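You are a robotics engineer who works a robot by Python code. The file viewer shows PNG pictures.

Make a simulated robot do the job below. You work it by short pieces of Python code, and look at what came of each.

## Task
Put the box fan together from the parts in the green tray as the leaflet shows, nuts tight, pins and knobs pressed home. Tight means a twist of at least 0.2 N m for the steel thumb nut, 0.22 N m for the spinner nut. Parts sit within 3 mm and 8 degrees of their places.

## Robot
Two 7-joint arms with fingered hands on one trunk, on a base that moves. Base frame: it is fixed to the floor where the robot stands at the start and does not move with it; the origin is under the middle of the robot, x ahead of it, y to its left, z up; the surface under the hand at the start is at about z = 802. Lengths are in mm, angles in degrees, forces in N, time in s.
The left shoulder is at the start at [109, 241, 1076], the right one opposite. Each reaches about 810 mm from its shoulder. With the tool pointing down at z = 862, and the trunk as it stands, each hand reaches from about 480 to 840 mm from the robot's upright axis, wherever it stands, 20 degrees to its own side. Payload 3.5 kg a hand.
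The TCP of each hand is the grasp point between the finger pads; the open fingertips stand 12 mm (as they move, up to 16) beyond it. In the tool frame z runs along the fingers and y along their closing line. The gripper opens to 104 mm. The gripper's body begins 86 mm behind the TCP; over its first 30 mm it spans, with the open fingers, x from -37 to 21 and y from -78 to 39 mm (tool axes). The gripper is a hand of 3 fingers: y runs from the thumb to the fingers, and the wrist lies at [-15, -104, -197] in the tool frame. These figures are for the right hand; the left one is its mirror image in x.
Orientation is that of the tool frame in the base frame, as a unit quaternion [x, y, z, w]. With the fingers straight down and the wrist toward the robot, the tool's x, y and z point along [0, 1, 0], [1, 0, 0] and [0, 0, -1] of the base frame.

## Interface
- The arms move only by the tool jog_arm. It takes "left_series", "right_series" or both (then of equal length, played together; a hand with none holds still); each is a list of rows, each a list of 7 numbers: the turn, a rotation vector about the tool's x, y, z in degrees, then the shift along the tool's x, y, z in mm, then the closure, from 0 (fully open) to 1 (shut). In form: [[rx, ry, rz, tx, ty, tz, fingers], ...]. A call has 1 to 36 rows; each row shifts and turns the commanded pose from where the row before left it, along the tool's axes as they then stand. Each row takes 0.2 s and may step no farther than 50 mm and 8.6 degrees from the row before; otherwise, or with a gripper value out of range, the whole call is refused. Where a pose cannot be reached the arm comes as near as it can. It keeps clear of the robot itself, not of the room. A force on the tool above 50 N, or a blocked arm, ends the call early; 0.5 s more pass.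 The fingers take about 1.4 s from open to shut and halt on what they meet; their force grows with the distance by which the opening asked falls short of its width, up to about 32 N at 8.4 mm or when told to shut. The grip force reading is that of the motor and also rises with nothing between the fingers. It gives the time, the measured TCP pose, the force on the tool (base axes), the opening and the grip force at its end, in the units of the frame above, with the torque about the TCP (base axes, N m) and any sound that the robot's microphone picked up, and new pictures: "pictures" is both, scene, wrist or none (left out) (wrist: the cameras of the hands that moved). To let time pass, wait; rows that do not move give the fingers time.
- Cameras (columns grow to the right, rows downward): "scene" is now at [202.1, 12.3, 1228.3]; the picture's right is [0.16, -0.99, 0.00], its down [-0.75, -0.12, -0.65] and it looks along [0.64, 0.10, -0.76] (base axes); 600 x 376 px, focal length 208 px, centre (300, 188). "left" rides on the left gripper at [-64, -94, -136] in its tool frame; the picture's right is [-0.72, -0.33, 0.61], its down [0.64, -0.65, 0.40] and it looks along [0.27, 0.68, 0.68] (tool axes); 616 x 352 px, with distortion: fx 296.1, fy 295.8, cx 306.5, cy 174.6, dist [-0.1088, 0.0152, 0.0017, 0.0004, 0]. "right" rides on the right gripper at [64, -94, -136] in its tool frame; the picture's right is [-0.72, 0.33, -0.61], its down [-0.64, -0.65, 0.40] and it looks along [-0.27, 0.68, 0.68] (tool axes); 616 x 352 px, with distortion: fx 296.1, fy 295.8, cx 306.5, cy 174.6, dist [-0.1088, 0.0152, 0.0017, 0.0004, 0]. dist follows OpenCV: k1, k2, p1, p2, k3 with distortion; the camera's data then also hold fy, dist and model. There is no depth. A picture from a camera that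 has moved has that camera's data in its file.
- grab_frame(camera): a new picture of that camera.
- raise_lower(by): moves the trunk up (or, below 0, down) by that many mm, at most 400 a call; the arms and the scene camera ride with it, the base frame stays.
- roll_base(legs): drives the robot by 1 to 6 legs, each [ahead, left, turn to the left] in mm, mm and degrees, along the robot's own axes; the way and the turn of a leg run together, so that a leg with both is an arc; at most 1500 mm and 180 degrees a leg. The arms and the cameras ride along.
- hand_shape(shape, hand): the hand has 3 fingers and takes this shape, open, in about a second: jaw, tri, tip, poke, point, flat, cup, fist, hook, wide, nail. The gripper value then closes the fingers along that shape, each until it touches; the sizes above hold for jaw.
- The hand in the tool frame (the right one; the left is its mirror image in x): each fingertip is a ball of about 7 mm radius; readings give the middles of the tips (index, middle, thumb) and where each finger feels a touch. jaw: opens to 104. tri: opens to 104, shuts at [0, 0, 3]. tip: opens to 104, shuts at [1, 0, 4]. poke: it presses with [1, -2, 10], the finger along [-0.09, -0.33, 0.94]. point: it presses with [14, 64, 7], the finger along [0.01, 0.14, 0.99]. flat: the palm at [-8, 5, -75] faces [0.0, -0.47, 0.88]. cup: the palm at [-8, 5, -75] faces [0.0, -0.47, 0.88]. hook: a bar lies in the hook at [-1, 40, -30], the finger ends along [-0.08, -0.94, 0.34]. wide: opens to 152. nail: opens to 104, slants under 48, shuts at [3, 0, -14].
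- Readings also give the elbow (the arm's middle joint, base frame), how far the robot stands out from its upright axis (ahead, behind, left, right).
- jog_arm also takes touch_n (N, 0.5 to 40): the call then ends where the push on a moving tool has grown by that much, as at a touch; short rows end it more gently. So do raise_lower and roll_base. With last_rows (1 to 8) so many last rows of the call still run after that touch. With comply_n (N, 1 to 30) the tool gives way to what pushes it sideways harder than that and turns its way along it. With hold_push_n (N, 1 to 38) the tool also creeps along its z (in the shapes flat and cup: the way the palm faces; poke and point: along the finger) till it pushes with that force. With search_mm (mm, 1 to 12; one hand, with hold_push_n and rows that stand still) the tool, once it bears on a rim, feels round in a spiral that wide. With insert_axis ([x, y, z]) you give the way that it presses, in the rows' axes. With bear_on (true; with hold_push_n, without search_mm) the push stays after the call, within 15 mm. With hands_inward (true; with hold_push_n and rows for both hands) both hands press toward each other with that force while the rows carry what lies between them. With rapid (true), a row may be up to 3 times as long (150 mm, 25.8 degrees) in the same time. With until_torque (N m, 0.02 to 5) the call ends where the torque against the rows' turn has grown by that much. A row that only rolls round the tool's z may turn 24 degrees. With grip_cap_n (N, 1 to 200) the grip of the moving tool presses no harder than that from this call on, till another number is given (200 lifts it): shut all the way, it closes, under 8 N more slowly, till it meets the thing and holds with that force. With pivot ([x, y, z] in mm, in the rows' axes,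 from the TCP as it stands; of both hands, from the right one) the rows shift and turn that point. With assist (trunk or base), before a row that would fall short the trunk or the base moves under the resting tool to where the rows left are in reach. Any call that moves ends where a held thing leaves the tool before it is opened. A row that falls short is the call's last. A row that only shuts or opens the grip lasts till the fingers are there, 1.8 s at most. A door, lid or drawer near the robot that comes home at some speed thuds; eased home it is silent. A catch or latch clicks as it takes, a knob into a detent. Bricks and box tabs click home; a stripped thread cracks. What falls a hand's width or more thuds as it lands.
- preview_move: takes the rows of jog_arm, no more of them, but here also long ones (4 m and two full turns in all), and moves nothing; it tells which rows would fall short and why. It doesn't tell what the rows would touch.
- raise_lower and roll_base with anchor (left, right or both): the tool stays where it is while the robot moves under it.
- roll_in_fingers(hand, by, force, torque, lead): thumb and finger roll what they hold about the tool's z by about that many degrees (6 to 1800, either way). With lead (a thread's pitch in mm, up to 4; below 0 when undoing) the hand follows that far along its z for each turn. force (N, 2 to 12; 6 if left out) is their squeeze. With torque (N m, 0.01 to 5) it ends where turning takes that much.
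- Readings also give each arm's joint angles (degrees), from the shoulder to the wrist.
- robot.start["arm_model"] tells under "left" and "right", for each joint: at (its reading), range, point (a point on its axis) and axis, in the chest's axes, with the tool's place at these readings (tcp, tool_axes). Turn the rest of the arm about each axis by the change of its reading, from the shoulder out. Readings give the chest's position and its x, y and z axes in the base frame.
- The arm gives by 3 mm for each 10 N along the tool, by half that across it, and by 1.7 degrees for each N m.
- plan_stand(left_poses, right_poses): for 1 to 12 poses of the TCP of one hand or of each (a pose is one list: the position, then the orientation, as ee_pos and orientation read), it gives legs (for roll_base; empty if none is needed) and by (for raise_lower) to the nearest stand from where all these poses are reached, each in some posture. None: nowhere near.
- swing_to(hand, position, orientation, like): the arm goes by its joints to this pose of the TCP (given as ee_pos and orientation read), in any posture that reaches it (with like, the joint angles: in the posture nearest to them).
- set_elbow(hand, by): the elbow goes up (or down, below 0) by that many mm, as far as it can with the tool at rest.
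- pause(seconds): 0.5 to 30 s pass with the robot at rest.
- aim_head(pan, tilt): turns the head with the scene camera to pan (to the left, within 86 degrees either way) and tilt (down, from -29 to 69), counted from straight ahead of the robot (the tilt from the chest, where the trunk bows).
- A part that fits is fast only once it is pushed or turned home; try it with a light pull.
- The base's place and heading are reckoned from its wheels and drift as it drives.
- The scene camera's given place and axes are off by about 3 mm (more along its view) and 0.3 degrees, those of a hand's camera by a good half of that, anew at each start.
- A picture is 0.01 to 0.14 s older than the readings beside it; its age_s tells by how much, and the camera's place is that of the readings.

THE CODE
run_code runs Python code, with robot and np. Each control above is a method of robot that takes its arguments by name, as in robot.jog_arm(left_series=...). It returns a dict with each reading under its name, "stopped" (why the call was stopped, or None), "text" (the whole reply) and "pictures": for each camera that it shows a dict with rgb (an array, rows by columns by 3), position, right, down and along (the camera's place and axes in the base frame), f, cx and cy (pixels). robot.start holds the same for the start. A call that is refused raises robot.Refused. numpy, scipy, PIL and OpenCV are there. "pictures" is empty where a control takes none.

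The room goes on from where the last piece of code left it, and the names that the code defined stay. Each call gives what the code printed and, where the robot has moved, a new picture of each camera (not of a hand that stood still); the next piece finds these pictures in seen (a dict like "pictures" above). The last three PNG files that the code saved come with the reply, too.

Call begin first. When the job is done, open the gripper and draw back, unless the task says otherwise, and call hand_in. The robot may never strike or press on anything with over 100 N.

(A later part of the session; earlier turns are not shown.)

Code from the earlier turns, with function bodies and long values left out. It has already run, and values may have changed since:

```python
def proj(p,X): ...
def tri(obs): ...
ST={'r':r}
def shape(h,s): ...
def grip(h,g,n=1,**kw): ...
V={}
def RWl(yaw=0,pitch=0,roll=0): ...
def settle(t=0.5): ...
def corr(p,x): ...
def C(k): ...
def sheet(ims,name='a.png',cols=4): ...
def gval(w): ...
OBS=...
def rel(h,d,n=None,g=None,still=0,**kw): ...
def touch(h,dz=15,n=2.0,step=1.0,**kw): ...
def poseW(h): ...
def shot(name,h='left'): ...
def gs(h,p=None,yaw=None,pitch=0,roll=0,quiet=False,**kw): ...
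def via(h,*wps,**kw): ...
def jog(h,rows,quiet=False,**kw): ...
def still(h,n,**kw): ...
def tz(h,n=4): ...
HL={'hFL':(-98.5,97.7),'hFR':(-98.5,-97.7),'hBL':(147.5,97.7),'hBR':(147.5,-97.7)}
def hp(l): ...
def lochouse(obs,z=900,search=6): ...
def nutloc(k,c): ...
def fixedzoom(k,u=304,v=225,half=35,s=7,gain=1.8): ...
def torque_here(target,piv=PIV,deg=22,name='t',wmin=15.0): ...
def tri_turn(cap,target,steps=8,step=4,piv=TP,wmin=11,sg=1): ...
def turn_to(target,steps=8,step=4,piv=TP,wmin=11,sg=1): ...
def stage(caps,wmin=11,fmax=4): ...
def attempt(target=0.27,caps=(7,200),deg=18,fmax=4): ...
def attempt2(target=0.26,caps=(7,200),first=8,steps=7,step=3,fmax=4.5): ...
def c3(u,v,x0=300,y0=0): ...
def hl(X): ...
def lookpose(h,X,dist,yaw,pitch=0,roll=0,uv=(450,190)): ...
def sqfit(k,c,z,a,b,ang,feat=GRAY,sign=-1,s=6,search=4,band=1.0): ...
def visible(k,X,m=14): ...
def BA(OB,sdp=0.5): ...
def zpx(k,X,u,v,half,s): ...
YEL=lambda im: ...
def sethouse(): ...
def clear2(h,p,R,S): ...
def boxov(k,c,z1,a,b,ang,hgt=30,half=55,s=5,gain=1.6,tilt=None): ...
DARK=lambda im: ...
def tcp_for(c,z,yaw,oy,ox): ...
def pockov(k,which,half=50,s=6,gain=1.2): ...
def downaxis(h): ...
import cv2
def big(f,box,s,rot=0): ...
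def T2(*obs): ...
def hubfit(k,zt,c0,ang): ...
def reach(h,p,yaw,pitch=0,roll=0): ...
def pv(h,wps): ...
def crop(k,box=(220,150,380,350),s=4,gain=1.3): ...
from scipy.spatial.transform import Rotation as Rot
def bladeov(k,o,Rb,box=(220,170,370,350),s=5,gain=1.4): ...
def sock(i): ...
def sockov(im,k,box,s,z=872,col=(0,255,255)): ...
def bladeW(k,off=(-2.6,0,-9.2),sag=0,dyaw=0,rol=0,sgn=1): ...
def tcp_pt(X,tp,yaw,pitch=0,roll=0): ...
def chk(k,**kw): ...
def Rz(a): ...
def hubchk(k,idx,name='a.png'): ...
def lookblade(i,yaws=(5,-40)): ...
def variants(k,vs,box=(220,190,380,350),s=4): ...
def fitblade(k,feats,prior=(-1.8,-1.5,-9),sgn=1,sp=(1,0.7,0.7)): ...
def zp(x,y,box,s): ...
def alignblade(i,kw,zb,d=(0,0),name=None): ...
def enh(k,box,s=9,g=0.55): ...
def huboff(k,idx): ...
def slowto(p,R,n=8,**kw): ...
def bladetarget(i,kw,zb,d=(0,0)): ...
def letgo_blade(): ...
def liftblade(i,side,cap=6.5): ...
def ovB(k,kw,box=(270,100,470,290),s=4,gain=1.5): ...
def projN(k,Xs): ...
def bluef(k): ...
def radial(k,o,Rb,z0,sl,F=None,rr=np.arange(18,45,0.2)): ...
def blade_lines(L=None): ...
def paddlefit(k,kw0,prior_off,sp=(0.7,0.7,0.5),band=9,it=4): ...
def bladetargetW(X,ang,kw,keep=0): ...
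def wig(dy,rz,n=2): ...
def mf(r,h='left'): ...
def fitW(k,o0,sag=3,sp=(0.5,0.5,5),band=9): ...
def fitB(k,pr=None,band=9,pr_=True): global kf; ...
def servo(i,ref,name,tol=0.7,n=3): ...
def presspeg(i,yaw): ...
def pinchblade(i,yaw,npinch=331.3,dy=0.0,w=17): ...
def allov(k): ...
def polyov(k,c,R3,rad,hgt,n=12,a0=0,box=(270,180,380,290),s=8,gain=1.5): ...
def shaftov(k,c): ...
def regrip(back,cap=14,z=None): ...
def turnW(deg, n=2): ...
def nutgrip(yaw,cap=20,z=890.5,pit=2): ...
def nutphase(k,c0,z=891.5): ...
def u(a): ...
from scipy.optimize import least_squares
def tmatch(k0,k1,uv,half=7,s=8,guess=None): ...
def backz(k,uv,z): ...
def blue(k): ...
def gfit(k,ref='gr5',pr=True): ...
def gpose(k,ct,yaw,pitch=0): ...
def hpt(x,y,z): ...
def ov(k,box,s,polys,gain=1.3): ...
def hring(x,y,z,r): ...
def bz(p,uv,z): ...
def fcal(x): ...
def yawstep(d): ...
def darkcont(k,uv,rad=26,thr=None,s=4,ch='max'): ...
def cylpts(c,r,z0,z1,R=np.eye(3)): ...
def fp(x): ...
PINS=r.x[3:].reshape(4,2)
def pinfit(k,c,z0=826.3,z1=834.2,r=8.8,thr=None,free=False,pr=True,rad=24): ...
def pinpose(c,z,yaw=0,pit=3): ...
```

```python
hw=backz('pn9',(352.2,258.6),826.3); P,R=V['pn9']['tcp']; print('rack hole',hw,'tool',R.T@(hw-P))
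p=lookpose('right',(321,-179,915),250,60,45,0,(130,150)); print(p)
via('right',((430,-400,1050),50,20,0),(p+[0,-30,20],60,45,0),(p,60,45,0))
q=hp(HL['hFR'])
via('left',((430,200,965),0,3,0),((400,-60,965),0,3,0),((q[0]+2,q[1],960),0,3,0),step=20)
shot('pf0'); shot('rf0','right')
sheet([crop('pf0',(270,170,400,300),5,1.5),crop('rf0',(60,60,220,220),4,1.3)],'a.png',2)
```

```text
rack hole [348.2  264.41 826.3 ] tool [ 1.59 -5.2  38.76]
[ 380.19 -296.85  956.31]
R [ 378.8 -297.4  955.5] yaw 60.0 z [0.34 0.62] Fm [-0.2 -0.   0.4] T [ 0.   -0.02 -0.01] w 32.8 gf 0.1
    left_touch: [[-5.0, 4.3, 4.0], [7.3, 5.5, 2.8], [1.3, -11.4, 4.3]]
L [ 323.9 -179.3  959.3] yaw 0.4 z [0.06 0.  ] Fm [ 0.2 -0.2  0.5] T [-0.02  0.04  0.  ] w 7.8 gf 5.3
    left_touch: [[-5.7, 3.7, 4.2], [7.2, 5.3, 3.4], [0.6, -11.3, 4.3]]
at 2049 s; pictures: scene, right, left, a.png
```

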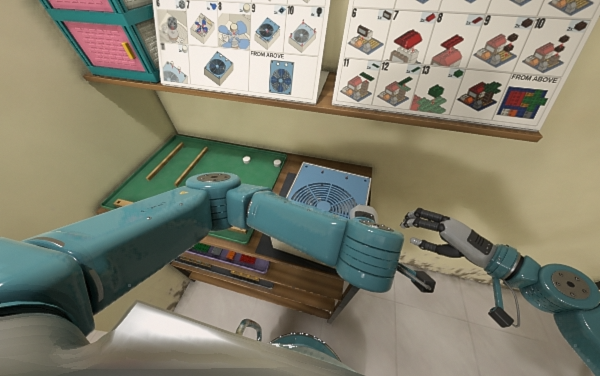

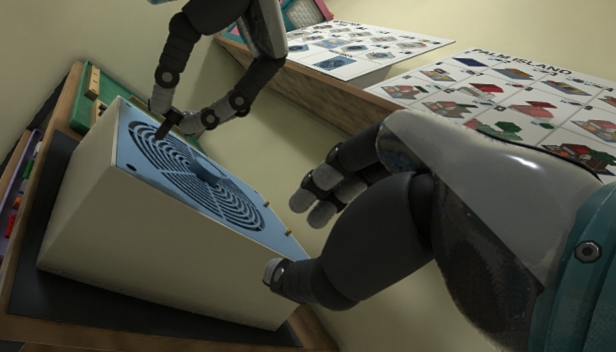

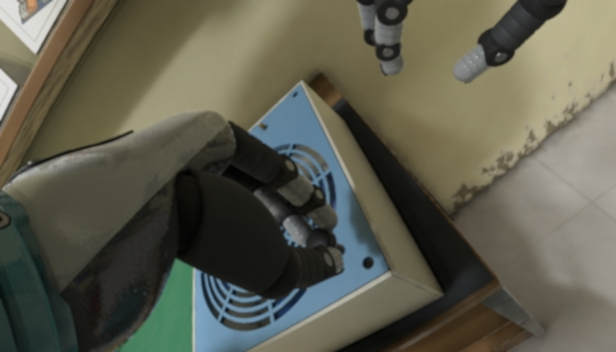

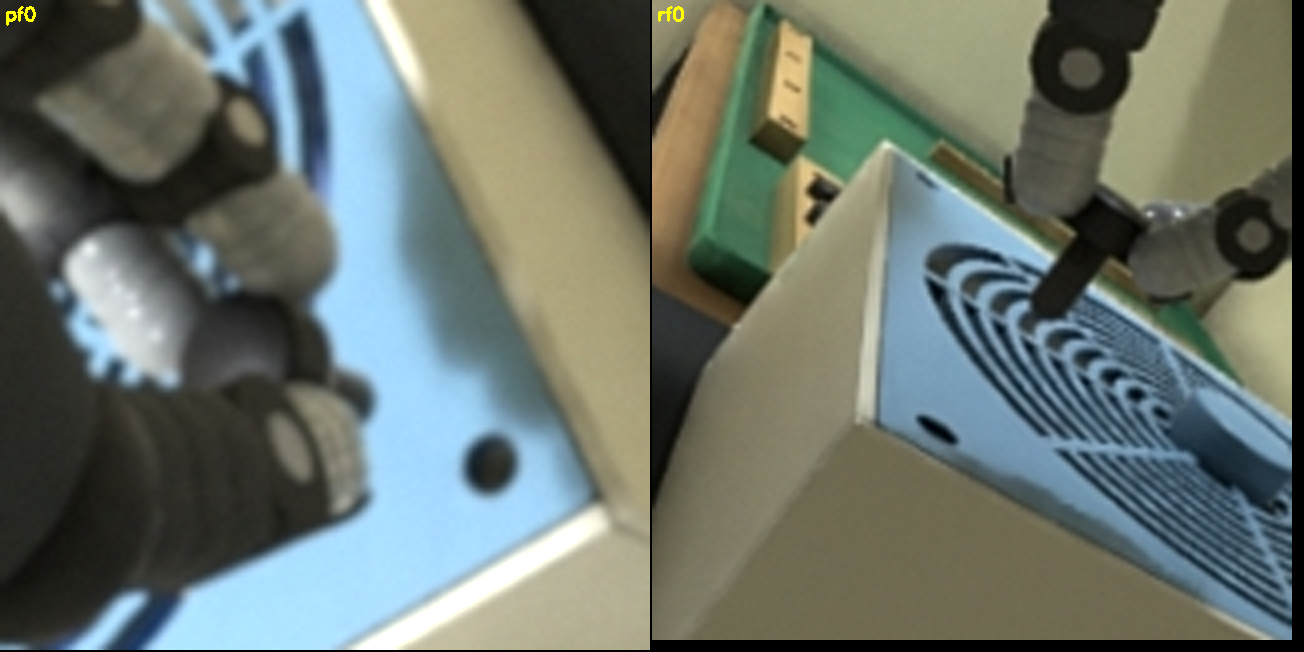

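```python
hw=backz('pf0',(367.8,262.4),903.0); print(hw,hl(hw[:2]))
P,_=poseW('left'); tgt=np.r_[hw[:2]+[3.1,-1.4],939]
rel('left',tgt-P,n=5,still=3)
shot('pf1'); shot('rf1','right')
sheet([crop('pf1',(300,215,380,295),8,1.5),crop('rf1',(105,115,185,195),8,1.5)],'a.png',2)
```

```text
[ 320.98 -179.49  903.  ] [-98.66 -97.73]
L [ 323.9 -181.2  939.5] yaw 0.2 z [0.06 0.  ] Fm [0.1 0.1 0.1] T [-0.01 -0.05 -0.02] w 7.8 gf 4.6
    left_touch: [[-5.4, 4.0, 4.5], [6.5, 5.9, 3.5], [-0.1, -11.3, 3.3]]
at 2050 s; pictures: scene, left, a.png
```

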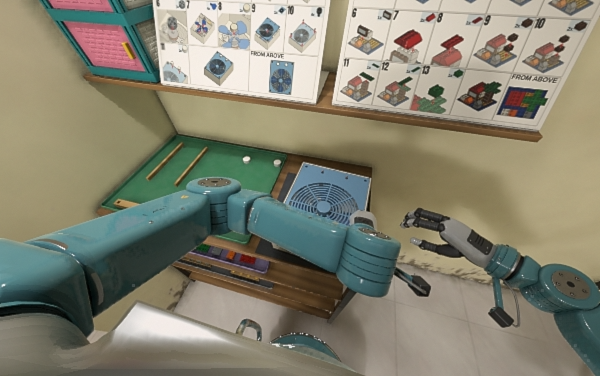

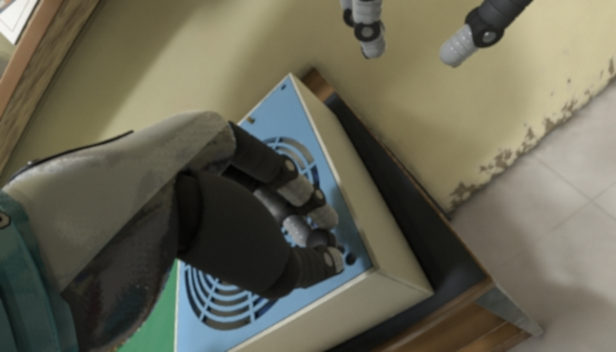

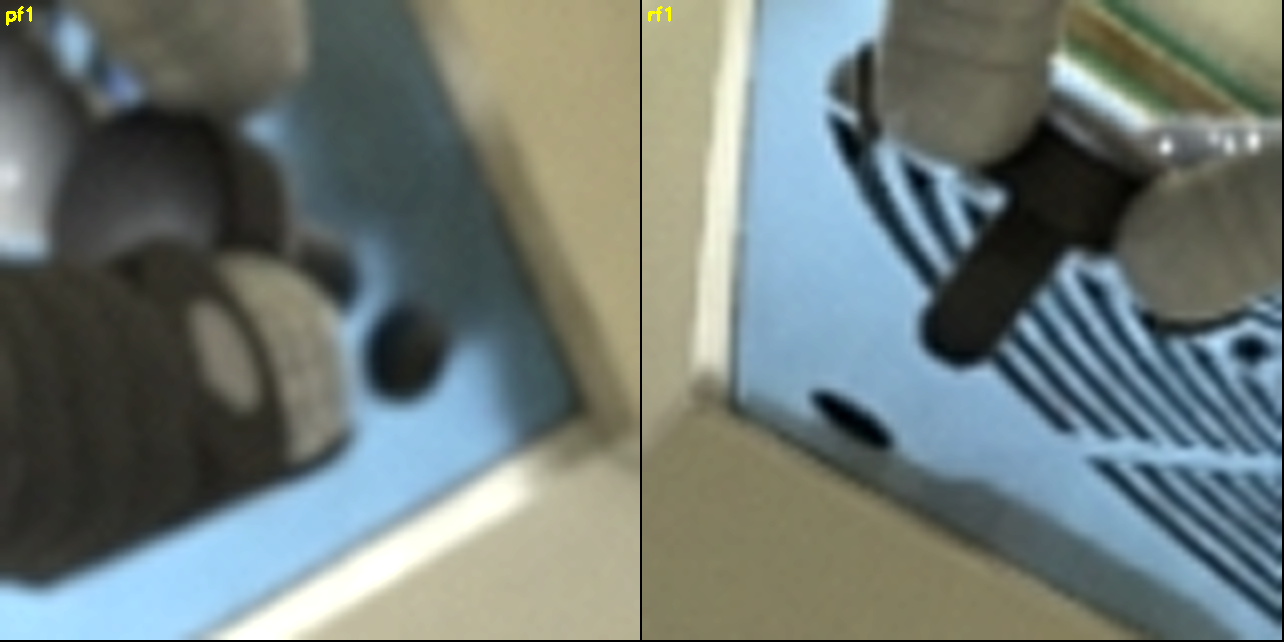

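```python
def relcam(k,uv,X):
    p0=C(k)
    f=lambda x: np.r_[(proj(corr(p0,x),X)[0]-uv)/0.1, x[:3]/2.5, x[3:]/0.3]
    return corr(p0,least_squares(f,np.zeros(6)).x)
hw=backz('pf1',(350.3,258.6),903.0); print('hole',hw)
RC=relcam('rf1',np.array((130.8,167.1)),hw)
X,e=tri([(C('pf1'),339.8,250.2),(RC,142.4,158.2)]); print('tip',X,e,X-hw)
def pinmodel(tip,ax=(0,0,1),L=19,rs=3.9):
    ax=np.array(ax,float)/np.linalg.norm(ax); R=Rot.align_vectors([ax],[[0,0,1]])[0].as_matrix()
    return [cylpts(tip,rs-1.2,0,0,R),cylpts(tip,rs,1.5,L,R),cylpts(tip,8.9,L,L+7,R)]
def ovp(k,cam,box,s,sets,gain=1.5):
    im=crop(k,box,s,gain).copy()
    for pts in sets:
        U=(proj(cam,pts)-box[:2]+0.5)*s-0.5
        for u in U: cv2.circle(im,(int(round(u[0])),int(round(u[1]))),1,(255,60,60),-1)
    return im
M=pinmodel(X)+[cylpts(hw,4.5,0,0)]
sheet([ovp('pf1',C('pf1'),(300,215,380,295),8,M),ovp('rf1',RC,(105,115,185,195),8,M)],'a.png',2)
P,R=V['pf1']['tcp']; print(R.T@(X-P),X-P)
```

```text
hole [ 320.37 -179.08  903.  ]
tip [ 323.16 -179.41  913.92] [0.3, 0.3] [ 2.79 -0.33 10.92]
[ 1.62 -2.11 25.84] [ -0.62   1.69 -25.91]
at 2050 s; pictures: a.png
```

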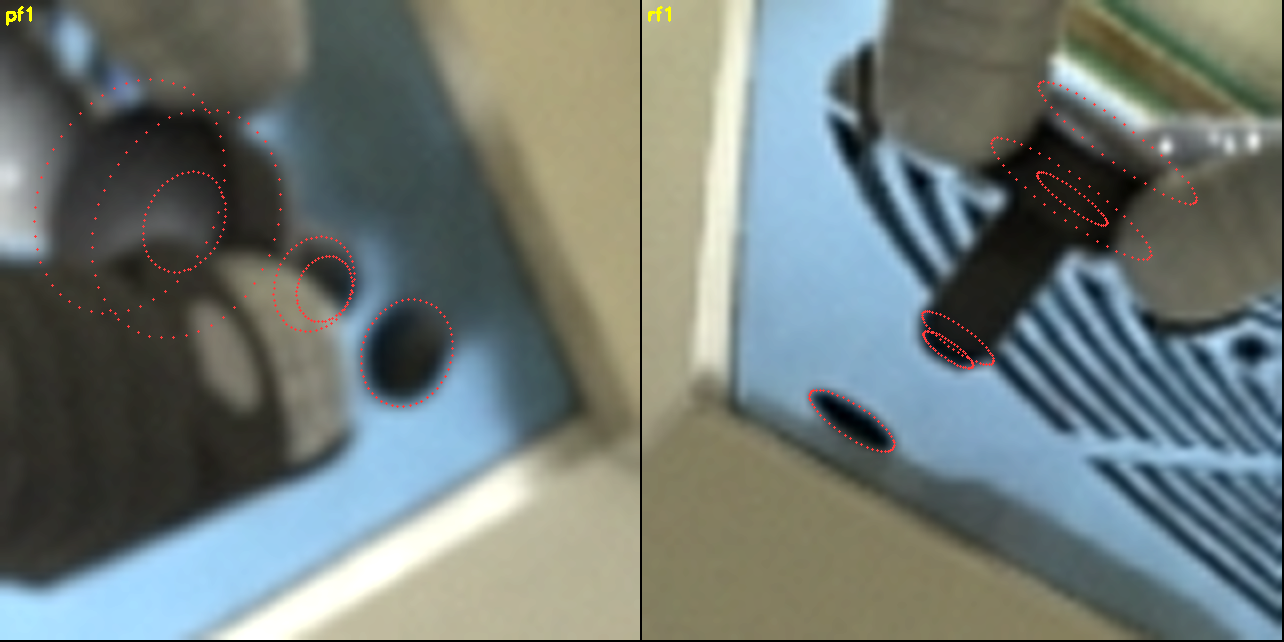

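```python
TIP=np.array([1.6,-2.1,25.8])
R1=RWl(0,0,-0.5); p1=hw+[0,0,2.5]-R1@TIP
slowto(p1,R1,5)
shot('pf2'); shot('rf2','right')
P,R=V['pf2']['tcp']; X=P+R@TIP; print(X-hw)
M=pinmodel(X,L=17.5)+[cylpts(hw,4.5,0,0)]
sheet([ovp('pf2',C('pf2'),(300,215,380,295),8,M),ovp('rf2',RC,(105,115,185,195),8,M)],'a.png',2)
```

```text
L [ 322.3 -180.7  931.3] yaw 0.4 z [ 0.   -0.01] Fm [-0.2  0.4 -0.5] T [-0.01 -0.01  0.  ] w 7.8 gf 4.4
    left_touch: [[-4.3, 4.3, 3.0], [7.3, 6.5, 3.5], [0.7, -11.0, 4.1]]
[-0.41 -0.21  2.42]
at 2052 s; pictures: scene, left, a.png
```

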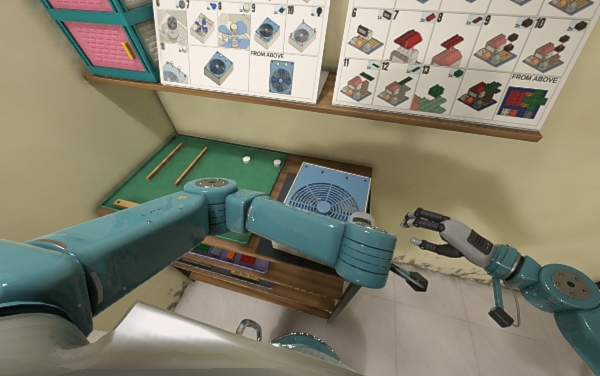

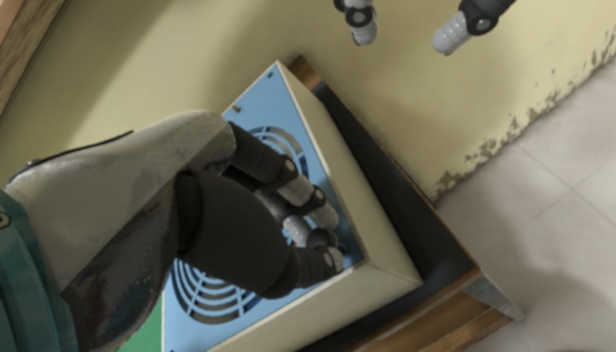

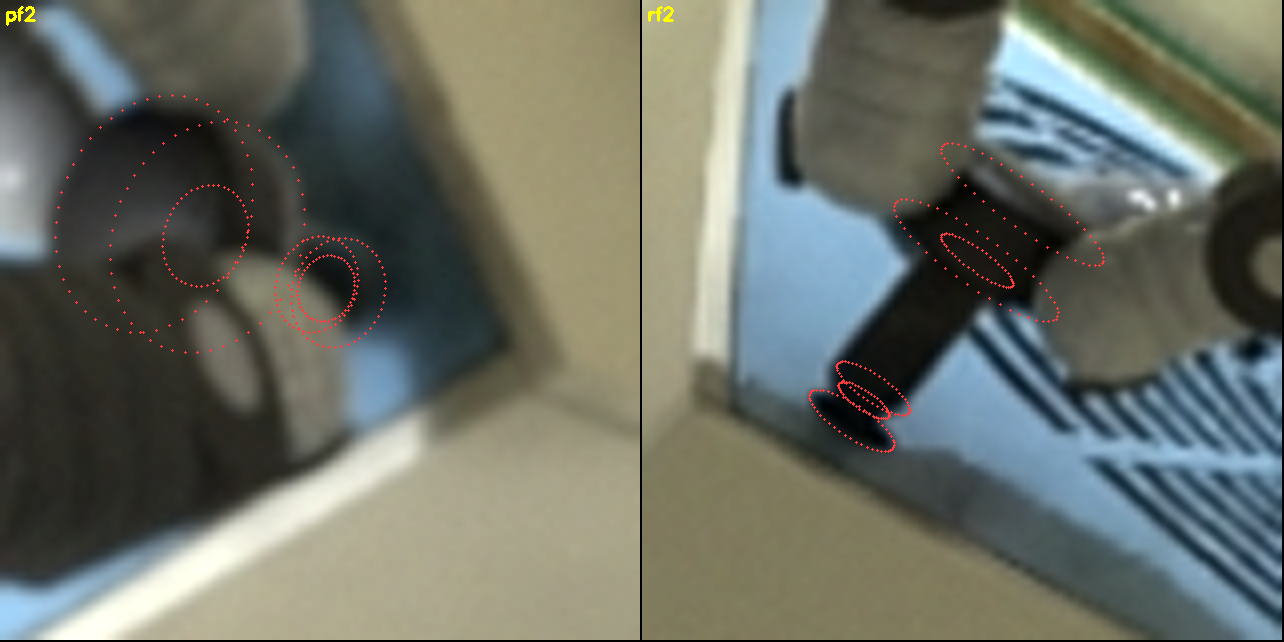

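```python
rel('left',[1.1,0,0],n=1,still=2,quiet=True)
r=touch('left',20,2.0,0.7); print(tz('left',3))
shot('pf3'); shot('rf3','right')
P,R=V['pf3']['tcp']; X=P+R@TIP; print(X-hw)
M=[cylpts(hw,4.5,0,0)]
sheet([ovp('pf3',C('pf3'),(300,215,380,295),8,[]),ovp('rf3',RC,(105,115,185,195),8,M)],'a.png',2)
```

```text
L [ 323.1 -181.3  924.9] yaw 0.4 z [ 0.   -0.01] F [ 0.1  0.1 -0.3] T [ 0.04 -0.04  0.  ] w 6.4 gf 5.4 STOP stopped in row 13 (left hand): the force on the tool changed by as much as 
    left_touch: [[-5.3, 3.9, 3.8], [8.3, 6.1, 4.0], [1.2, -10.5, 2.9]]
[ 0.02 -0.02 -0.01  0.67  0.68  0.2 ]
[ 1.06 -0.65 -4.36]
at 2056 s; pictures: scene, left, a.png
```

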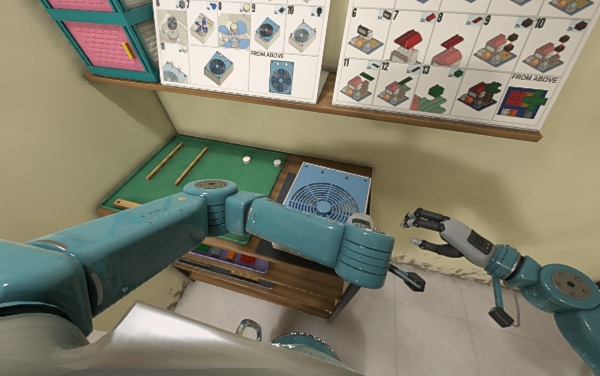

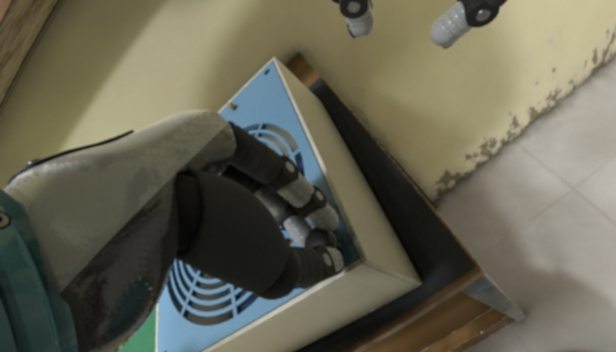

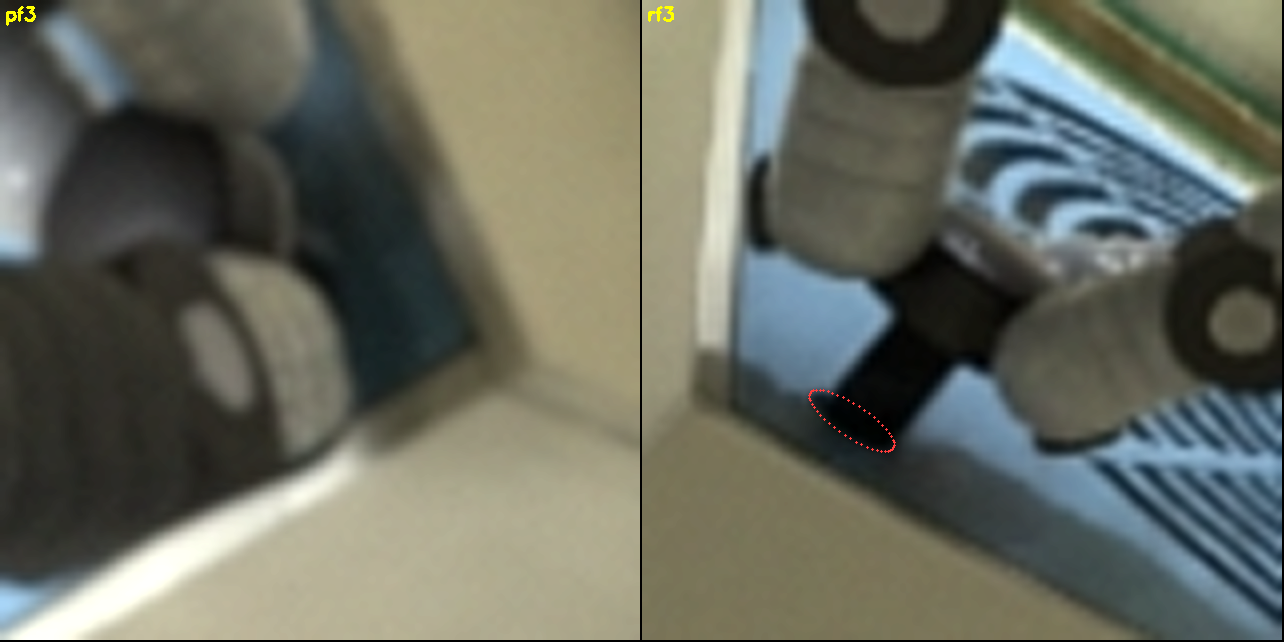

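```python
rel('left',[0.1,0.3,0],n=1,still=1,quiet=True)
r=touch('left',14,3.5,0.7); print(tz('left',3))
shot('pf4'); shot('rf4','right')
P,R=V['pf4']['tcp']; X=P+R@TIP; print(X-hw)
sheet([ovp('pf4',C('pf4'),(300,215,380,295),8,[]),ovp('rf4',RC,(105,115,185,195),8,M)],'a.png',2)
```

```text
L [ 324.3 -180.5  923.8] yaw 0.4 z [ 0.   -0.01] F [ 0.3  0.6 -0.2] T [0.02 0.01 0.  ] w 6.7 gf 5.2 STOP stopped in row 6 (left hand): the force on the tool changed by as much as w
    left_touch: [[-5.0, 3.6, 4.2], [6.7, 6.5, 3.8], [1.5, -10.2, 2.6]]
[-0.    0.01 -0.01  0.67  0.03  0.03]
[ 1.53 -0.14 -4.98]
at 2060 s; pictures: scene, a.png
```

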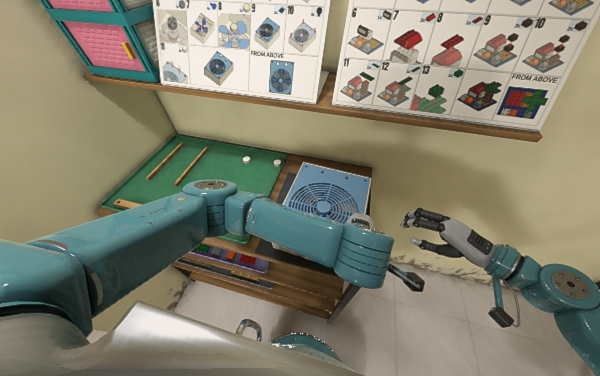

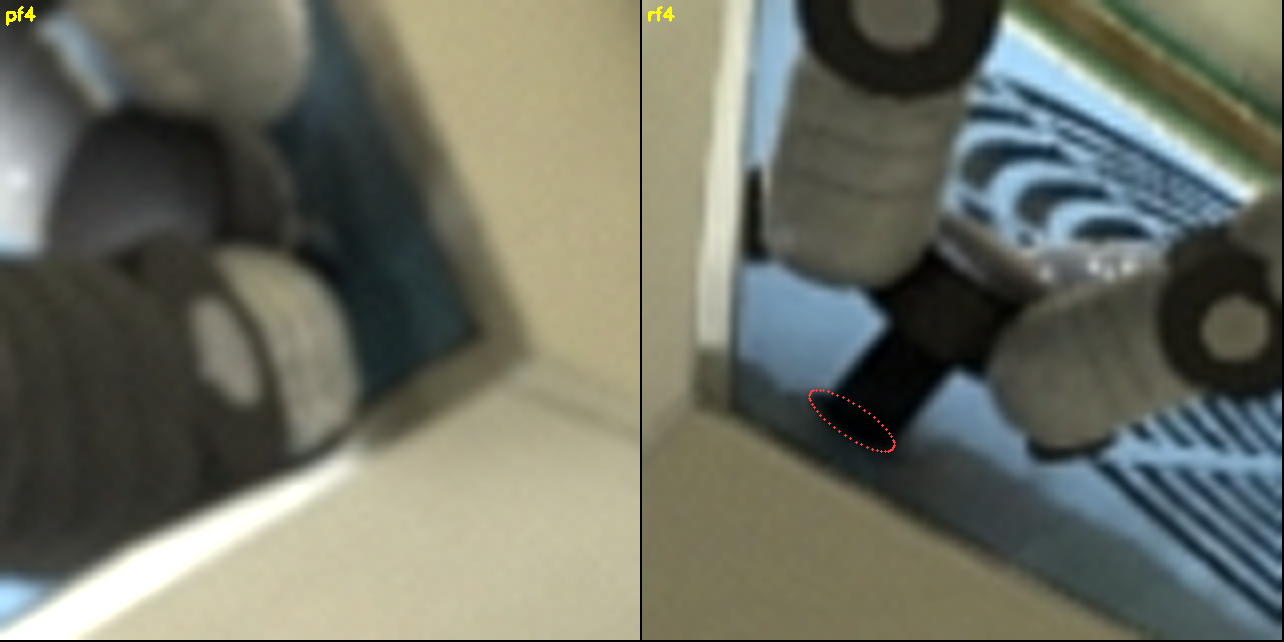

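```python
r=still('left',10,hold_push_n=5); print(tz('left',3))
shot('pf5'); shot('rf5','right')
P,R=V['pf5']['tcp']; X=P+R@TIP; print(X-hw)
sheet([ovp('pf5',C('pf5'),(300,215,380,295),8,[]),ovp('rf5',RC,(105,115,185,195),8,M)],'a.png',2)
```

```text
L [ 324.  -180.8  921.1] yaw 0.3 z [ 0.   -0.02] Fm [0.1 0.  4.1] T [0.02 0.01 0.02] w 7.0 gf 5.5
    left_touch: [[-5.7, 5.0, 4.0], [6.5, 5.6, 3.6], [0.7, -9.8, 3.0]]
[-0.01  0.01 -0.01  0.21 -0.04  2.67]
[ 1.04 -0.15 -7.66]
at 2063 s; pictures: scene, a.png
```

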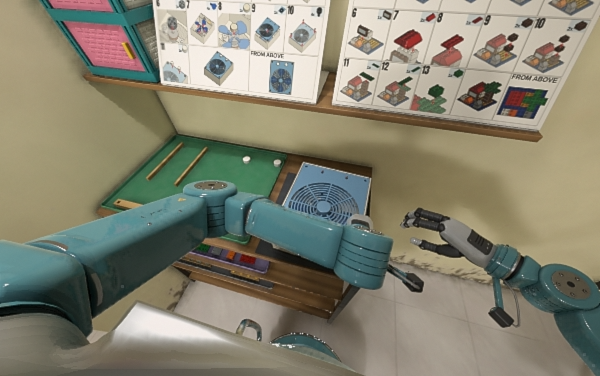

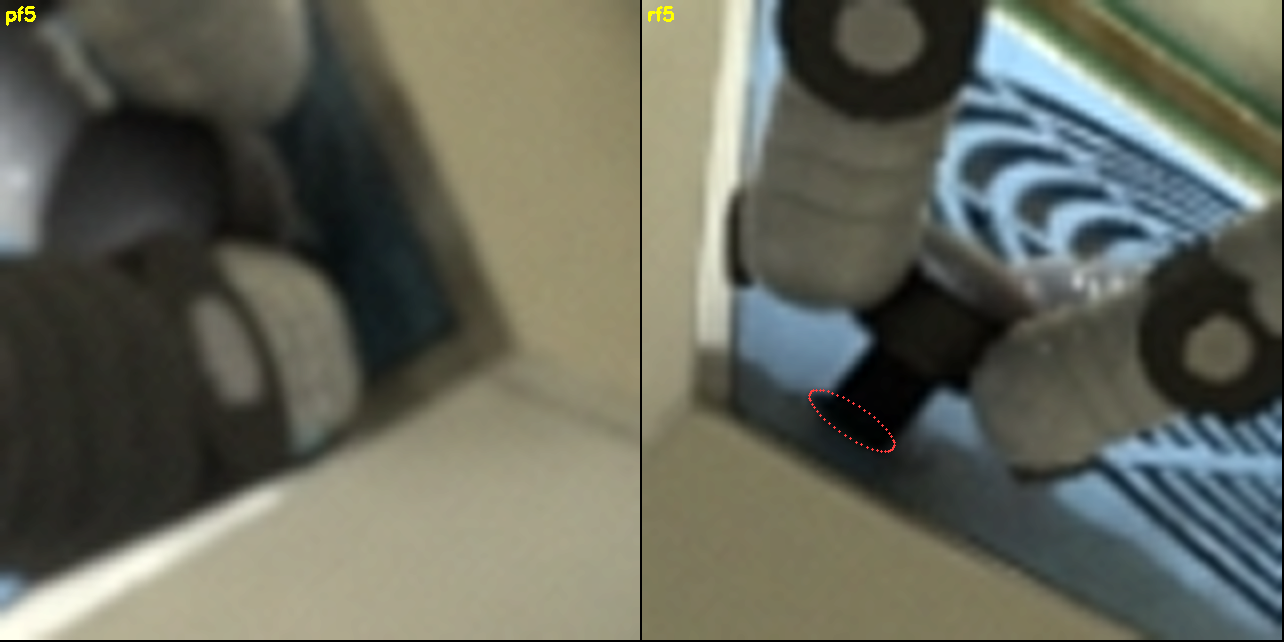

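```python
for i in range(2):
    r=still('left',10,hold_push_n=7); P,R=poseW('left'); print(P+R@TIP-hw)
shot('pf6'); shot('rf6','right')
sheet([ovp('pf6',C('pf6'),(300,215,380,295),8,[]),ovp('rf6',RC,(105,115,185,195),8,M)],'a.png',2)
```

```text
L [ 323.7 -180.4  915.9] yaw 0.4 z [ 0.   -0.01] Fm [-0.2 -0.4  4.7] T [ 0.02 -0.04  0.01] w 7.1 gf 4.6
    left_touch: [[-5.1, 4.1, 3.8], [6.9, 6.2, 2.6], [1.5, -10.7, 2.9]]
[  1.36  -0.13 -12.93]
L [ 323.7 -180.4  915.8] yaw 0.4 z [ 0.   -0.01] Fm [-0.8 -0.9  6.9] T [-0.05  0.03  0.  ] w 7.3 gf 5.0
    left_touch: [[-5.4, 4.6, 3.8], [6.7, 5.8, 3.4], [0.3, -10.0, 2.7]]
[  1.36  -0.13 -13.02]
at 2068 s; pictures: scene, left, a.png
```

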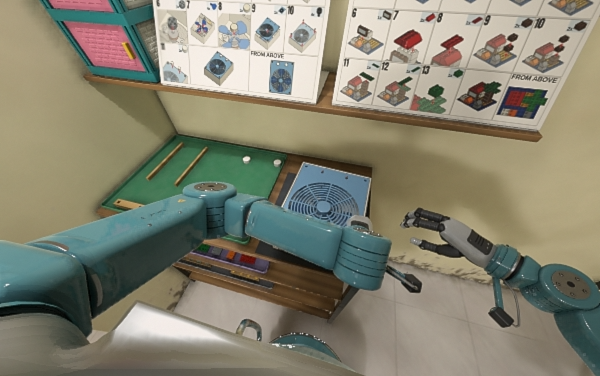

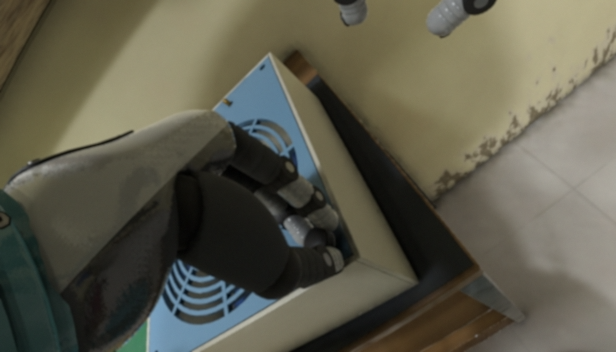

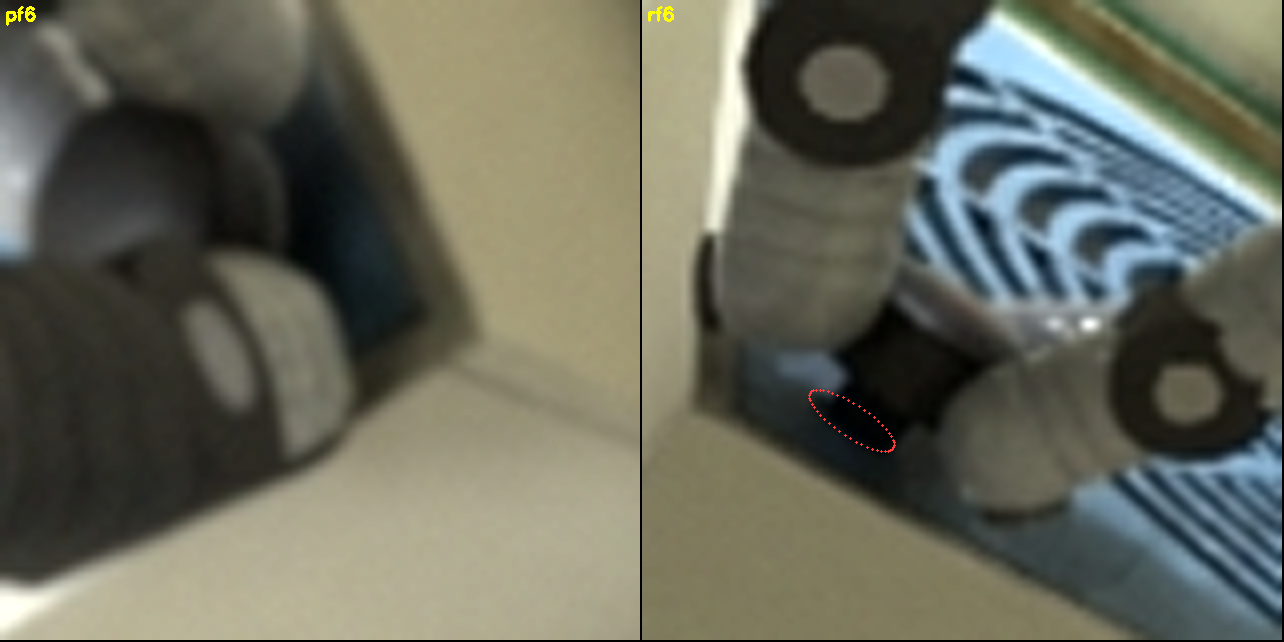

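```python
rel('left',[0,0,1.5],n=1,still=1,quiet=True)
jog('left',[[0,0,0,0,0,0,gval(w)] for w in (12,18,24,30)],quiet=True)
rel('left',[0,0,45],n=8,touch_n=4)
shot('pf7'); shot('rf7','right')
shape('left','poke'); settle(); print(ST['r']['left_fingertips'])
shot('pf8'); shot('rf8','right')
sheet([ovp('pf7',C('pf7'),(320,215,400,295),8,[]),ovp('rf7',RC,(105,115,185,195),8,M)],'a.png',2)
```

```text
L [ 324.  -180.1  960.8] yaw 0.4 z [ 0.   -0.01] F [-0.2  0.8 -0.1] T [-0.    0.01 -0.01] w 29.0 gf 0.1
[[-3.2, -0.5, 2.5], [9.3, -3.0, -46.2], [-6.3, -2.5, -40.9]]
at 2075 s; pictures: scene, left, a.png
```

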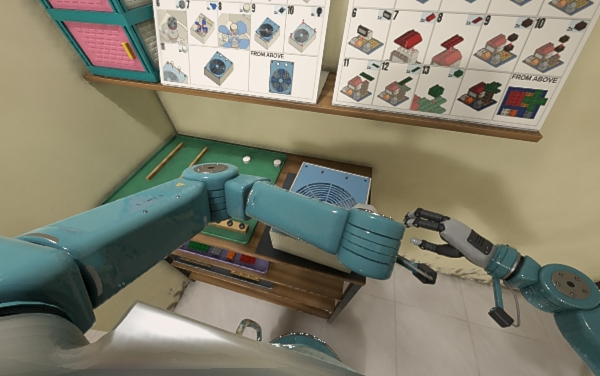

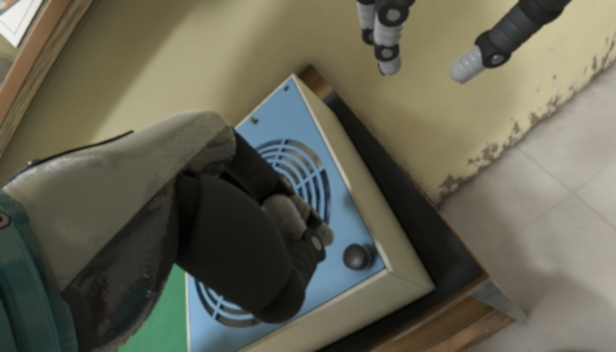

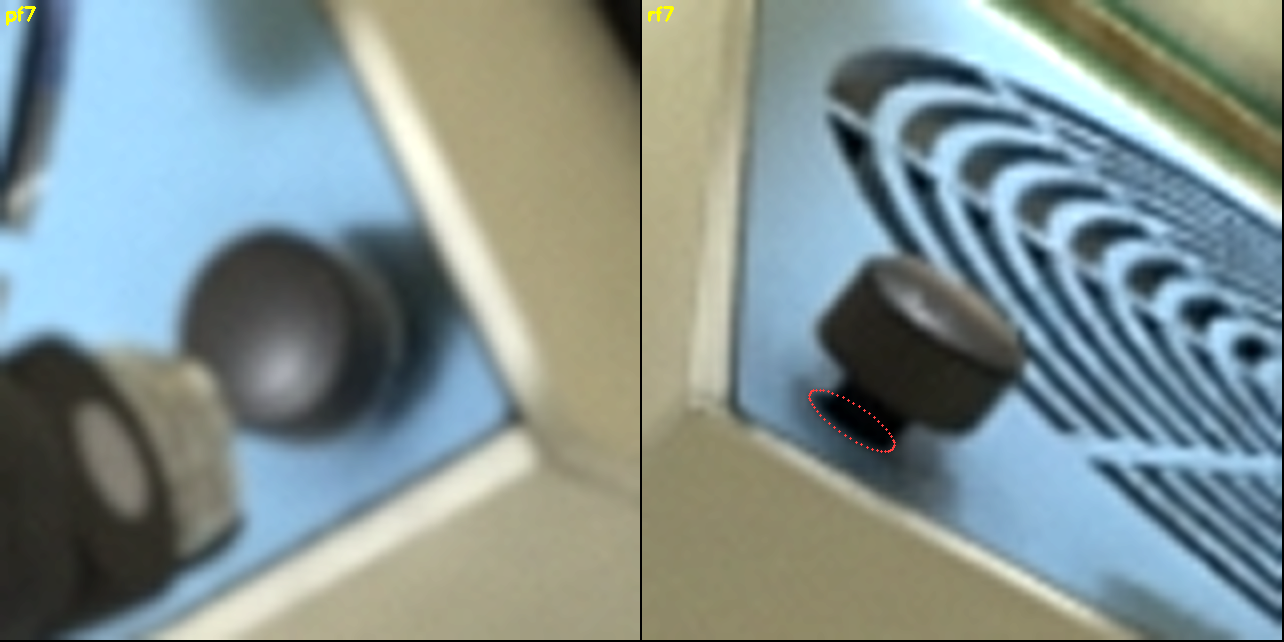

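```python
def ballpos():
    return np.mean([robot.pause(seconds=0.5)['left_fingertips'][0] for i in range(3)],0)
BALL=ballpos(); print(BALL)
R1=RWl(0,0,0); p1=np.r_[hw[:2]+[0.5,0],929]-R1@np.r_[BALL[:2],0]
gs('left',p1+[0,0,6],R=R1); 
r=touch('left',15,2.5,0.7)
shot('pf9'); shot('rf9','right')
r=touch('left',14,15,0.5)
shot('pf10'); shot('rf10','right')
sheet([ovp('rf9',RC,(105,115,185,195),8,M),ovp('rf10',RC,(105,115,185,195),8,M)],'a.png',2)
```

```text
[-2.3  0.8  3.3]
L [ 319.7 -176.7  933.8] yaw -0.1 z [-0. -0.] Fm [ 0.3  0.  -0.3] T [-0.    0.02 -0.04] w 0.0 gf 0.0
L [ 319.7 -176.7  928.3] yaw -0.1 z [-0. -0.] F [-0.5  0.5  1.5] T [0.02 0.01 0.02] w 0.0 gf 0.1 STOP stopped in row 12 (left hand): the force on the tool changed by as much as 
    left_touch: [[-4.6, 4.7, 10.7], -, -]
L [ 320.3 -177.8  923.5] yaw -0.0 z [-0. -0.] F [0.5 0.4 0.9] T [ 0.   -0.02  0.  ] w 0.0 gf 0.0 STOP stopped in row 27 (left hand): the force on the tool changed by as much as 
    left_touch: [[-5.2, 6.5, 10.7], -, -] | heard: snap
at 2086 s; pictures: scene, left, a.png
```

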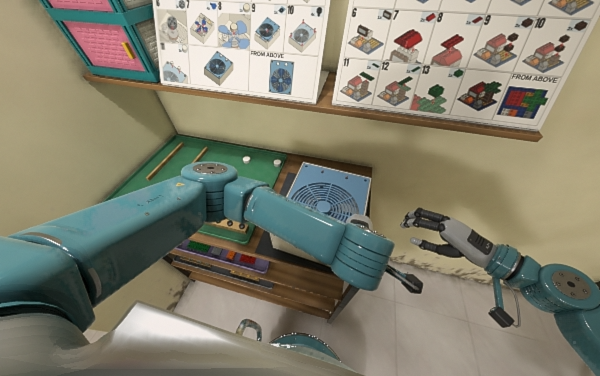

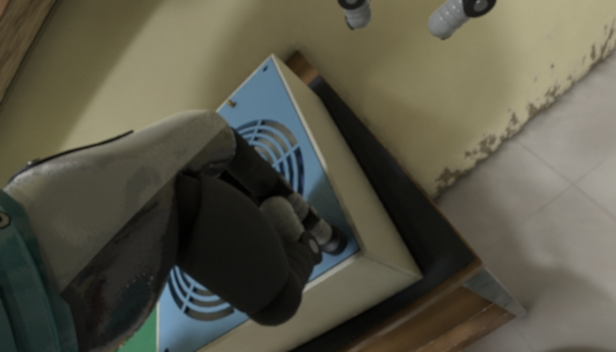

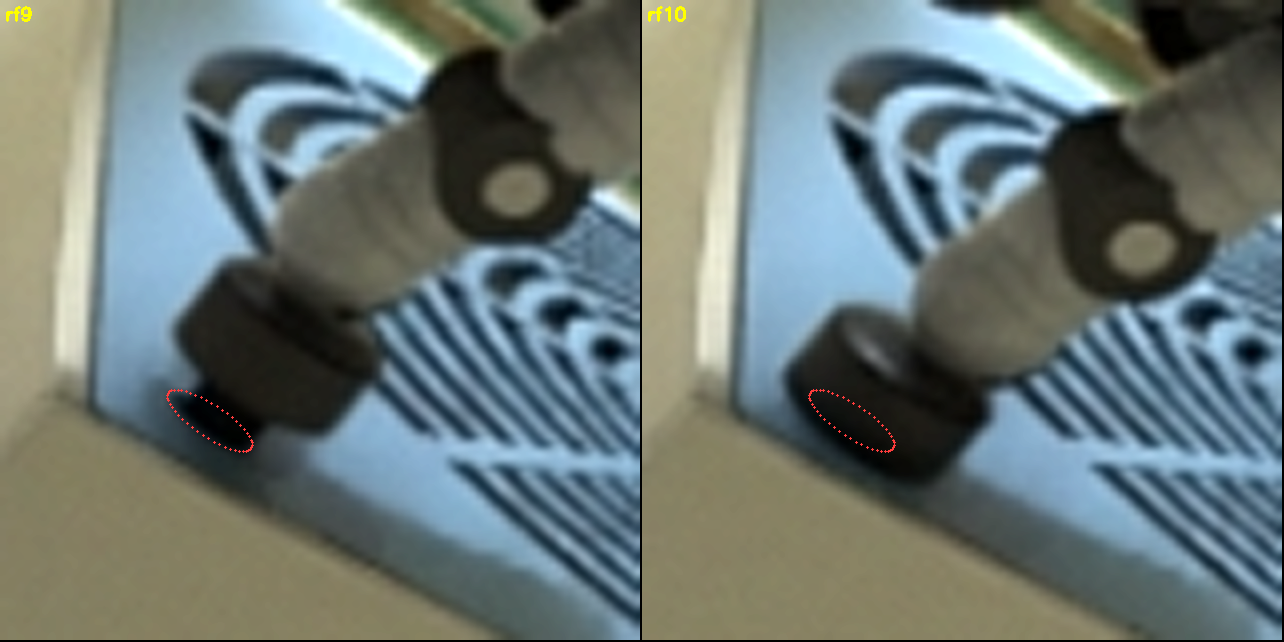

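```python
rel('left',[0,0,5],n=1,still=1,quiet=True)
P,_=poseW('left'); rel('left',[hw[0]-4.0-P[0],hw[1]+4-P[1],0],n=1,still=2,quiet=True)
r=touch('left',10,2.5,0.7)
r=touch('left',12,18,0.5)
rel('left',[0,0,45],n=6,still=1)
shot('pf11'); shot('rf11','right')
sheet([ovp('pf11',C('pf11'),(320,215,400,295),8,[]),ovp('rf11',RC,(105,115,185,195),8,[cylpts(hw,8.9,0,7.5)])],'a.png',2)
```

```text
L [ 316.4 -175.1  923.8] yaw -0.1 z [-0. -0.] F [ 0.6 -0.2  1.5] T [ 0.   -0.02  0.  ] w 0.0 gf 0.0 STOP stopped in row 10 (left hand): the force on the tool changed by as much as 
    left_touch: [[-4.0, 4.9, 11.7], -, -]
L [ 316.4 -175.2  924.3] yaw -0.4 z [-0. -0.] F [-1.4 -1.2  5.1] T [-0.05 -0.05 -0.01] w 0.0 gf 0.1 STOP stopped in row 19 (left hand): the force on the tool changed by as much as 
    left_touch: [[-3.1, 8.8, 11.6], -, -]
L [ 316.1 -174.8  968.1] yaw -0.4 z [-0. -0.] F [-0.2 -0.6  0.1] T [ 0.01 -0.01 -0.07] w 0.0 gf 0.0
at 2096 s; pictures: scene, left, a.png
```

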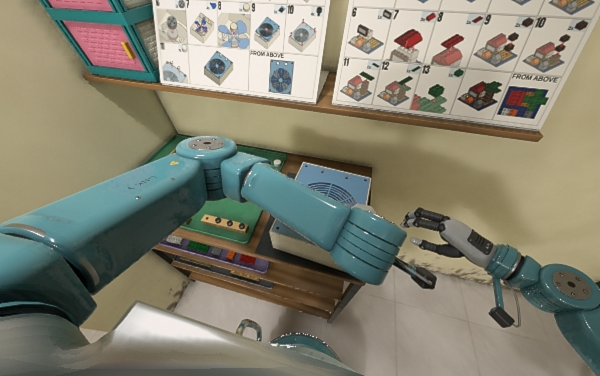

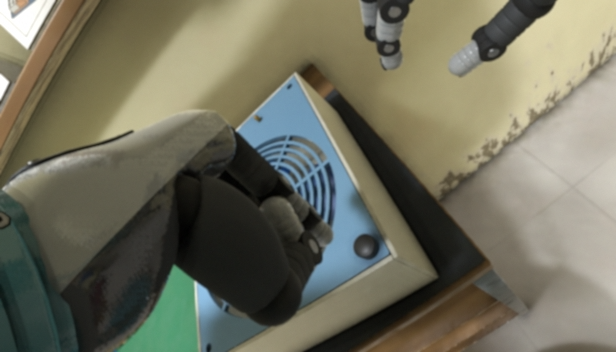

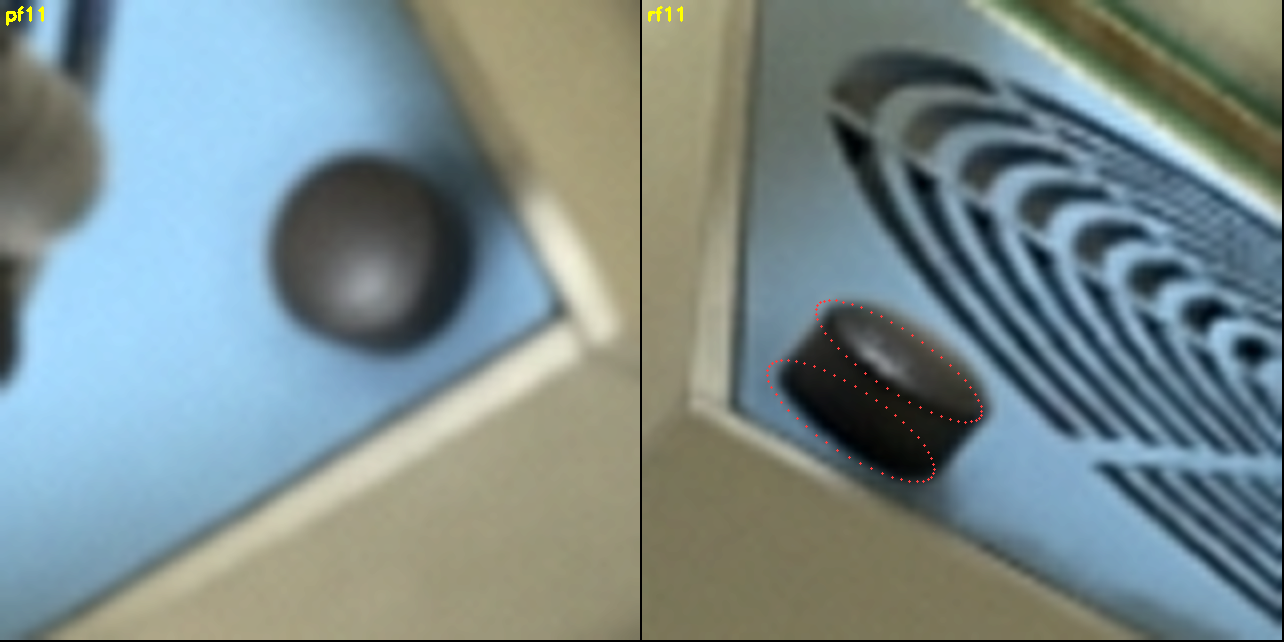

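```python
OBS['pFR']=('c',321,-179.3,9,912)
via('left',((400,-60,975),0,0,0),((400,200,965),0,0,0))
shape('left','tri'); grip('left',gval(30),grip_cap_n=5,quiet=True)
def hover_pin(i,c,tag):
    p,R=pinpose(c,880); gs('left',p,R=R); shot(tag+'a')
    c=pinfit(tag+'a',c)
    return c
c=hover_pin(1,(349.6,223.6),'p1')
for j in (2,3): pinfit('p1a',PINS[j])
sheet([crop('p1a',(270,150,440,310),5,1.5)],'a.png',1)
```

```text
L [402.4 199.4 964.9] yaw 0.1 z [ 0.01 -0.  ] Fm [ 0.2  0.1 -0.1] T [-0.02  0.02  0.01] w 0.0 gf 0.2
L [349.2 223.  879.6] yaw 0.0 z [0.04 0.  ] Fm [ 0.1 -0.5 -0.1] T [-0.01  0.02 -0.02] w 31.5 gf 0.0
pinfit p1a (np.float64(4.18328202520823), array([355.53, 223.58,   7.29]), 60)
pinfit p1a (np.float64(0.45022913675072673), array([349.48, 183.83,  -0.53]), 90)
pinfit p1a (np.float64(0.38857603493190085), array([349.65, 144.06,  -0.23]), 100)
at 2105 s; pictures: scene, left, a.png
```

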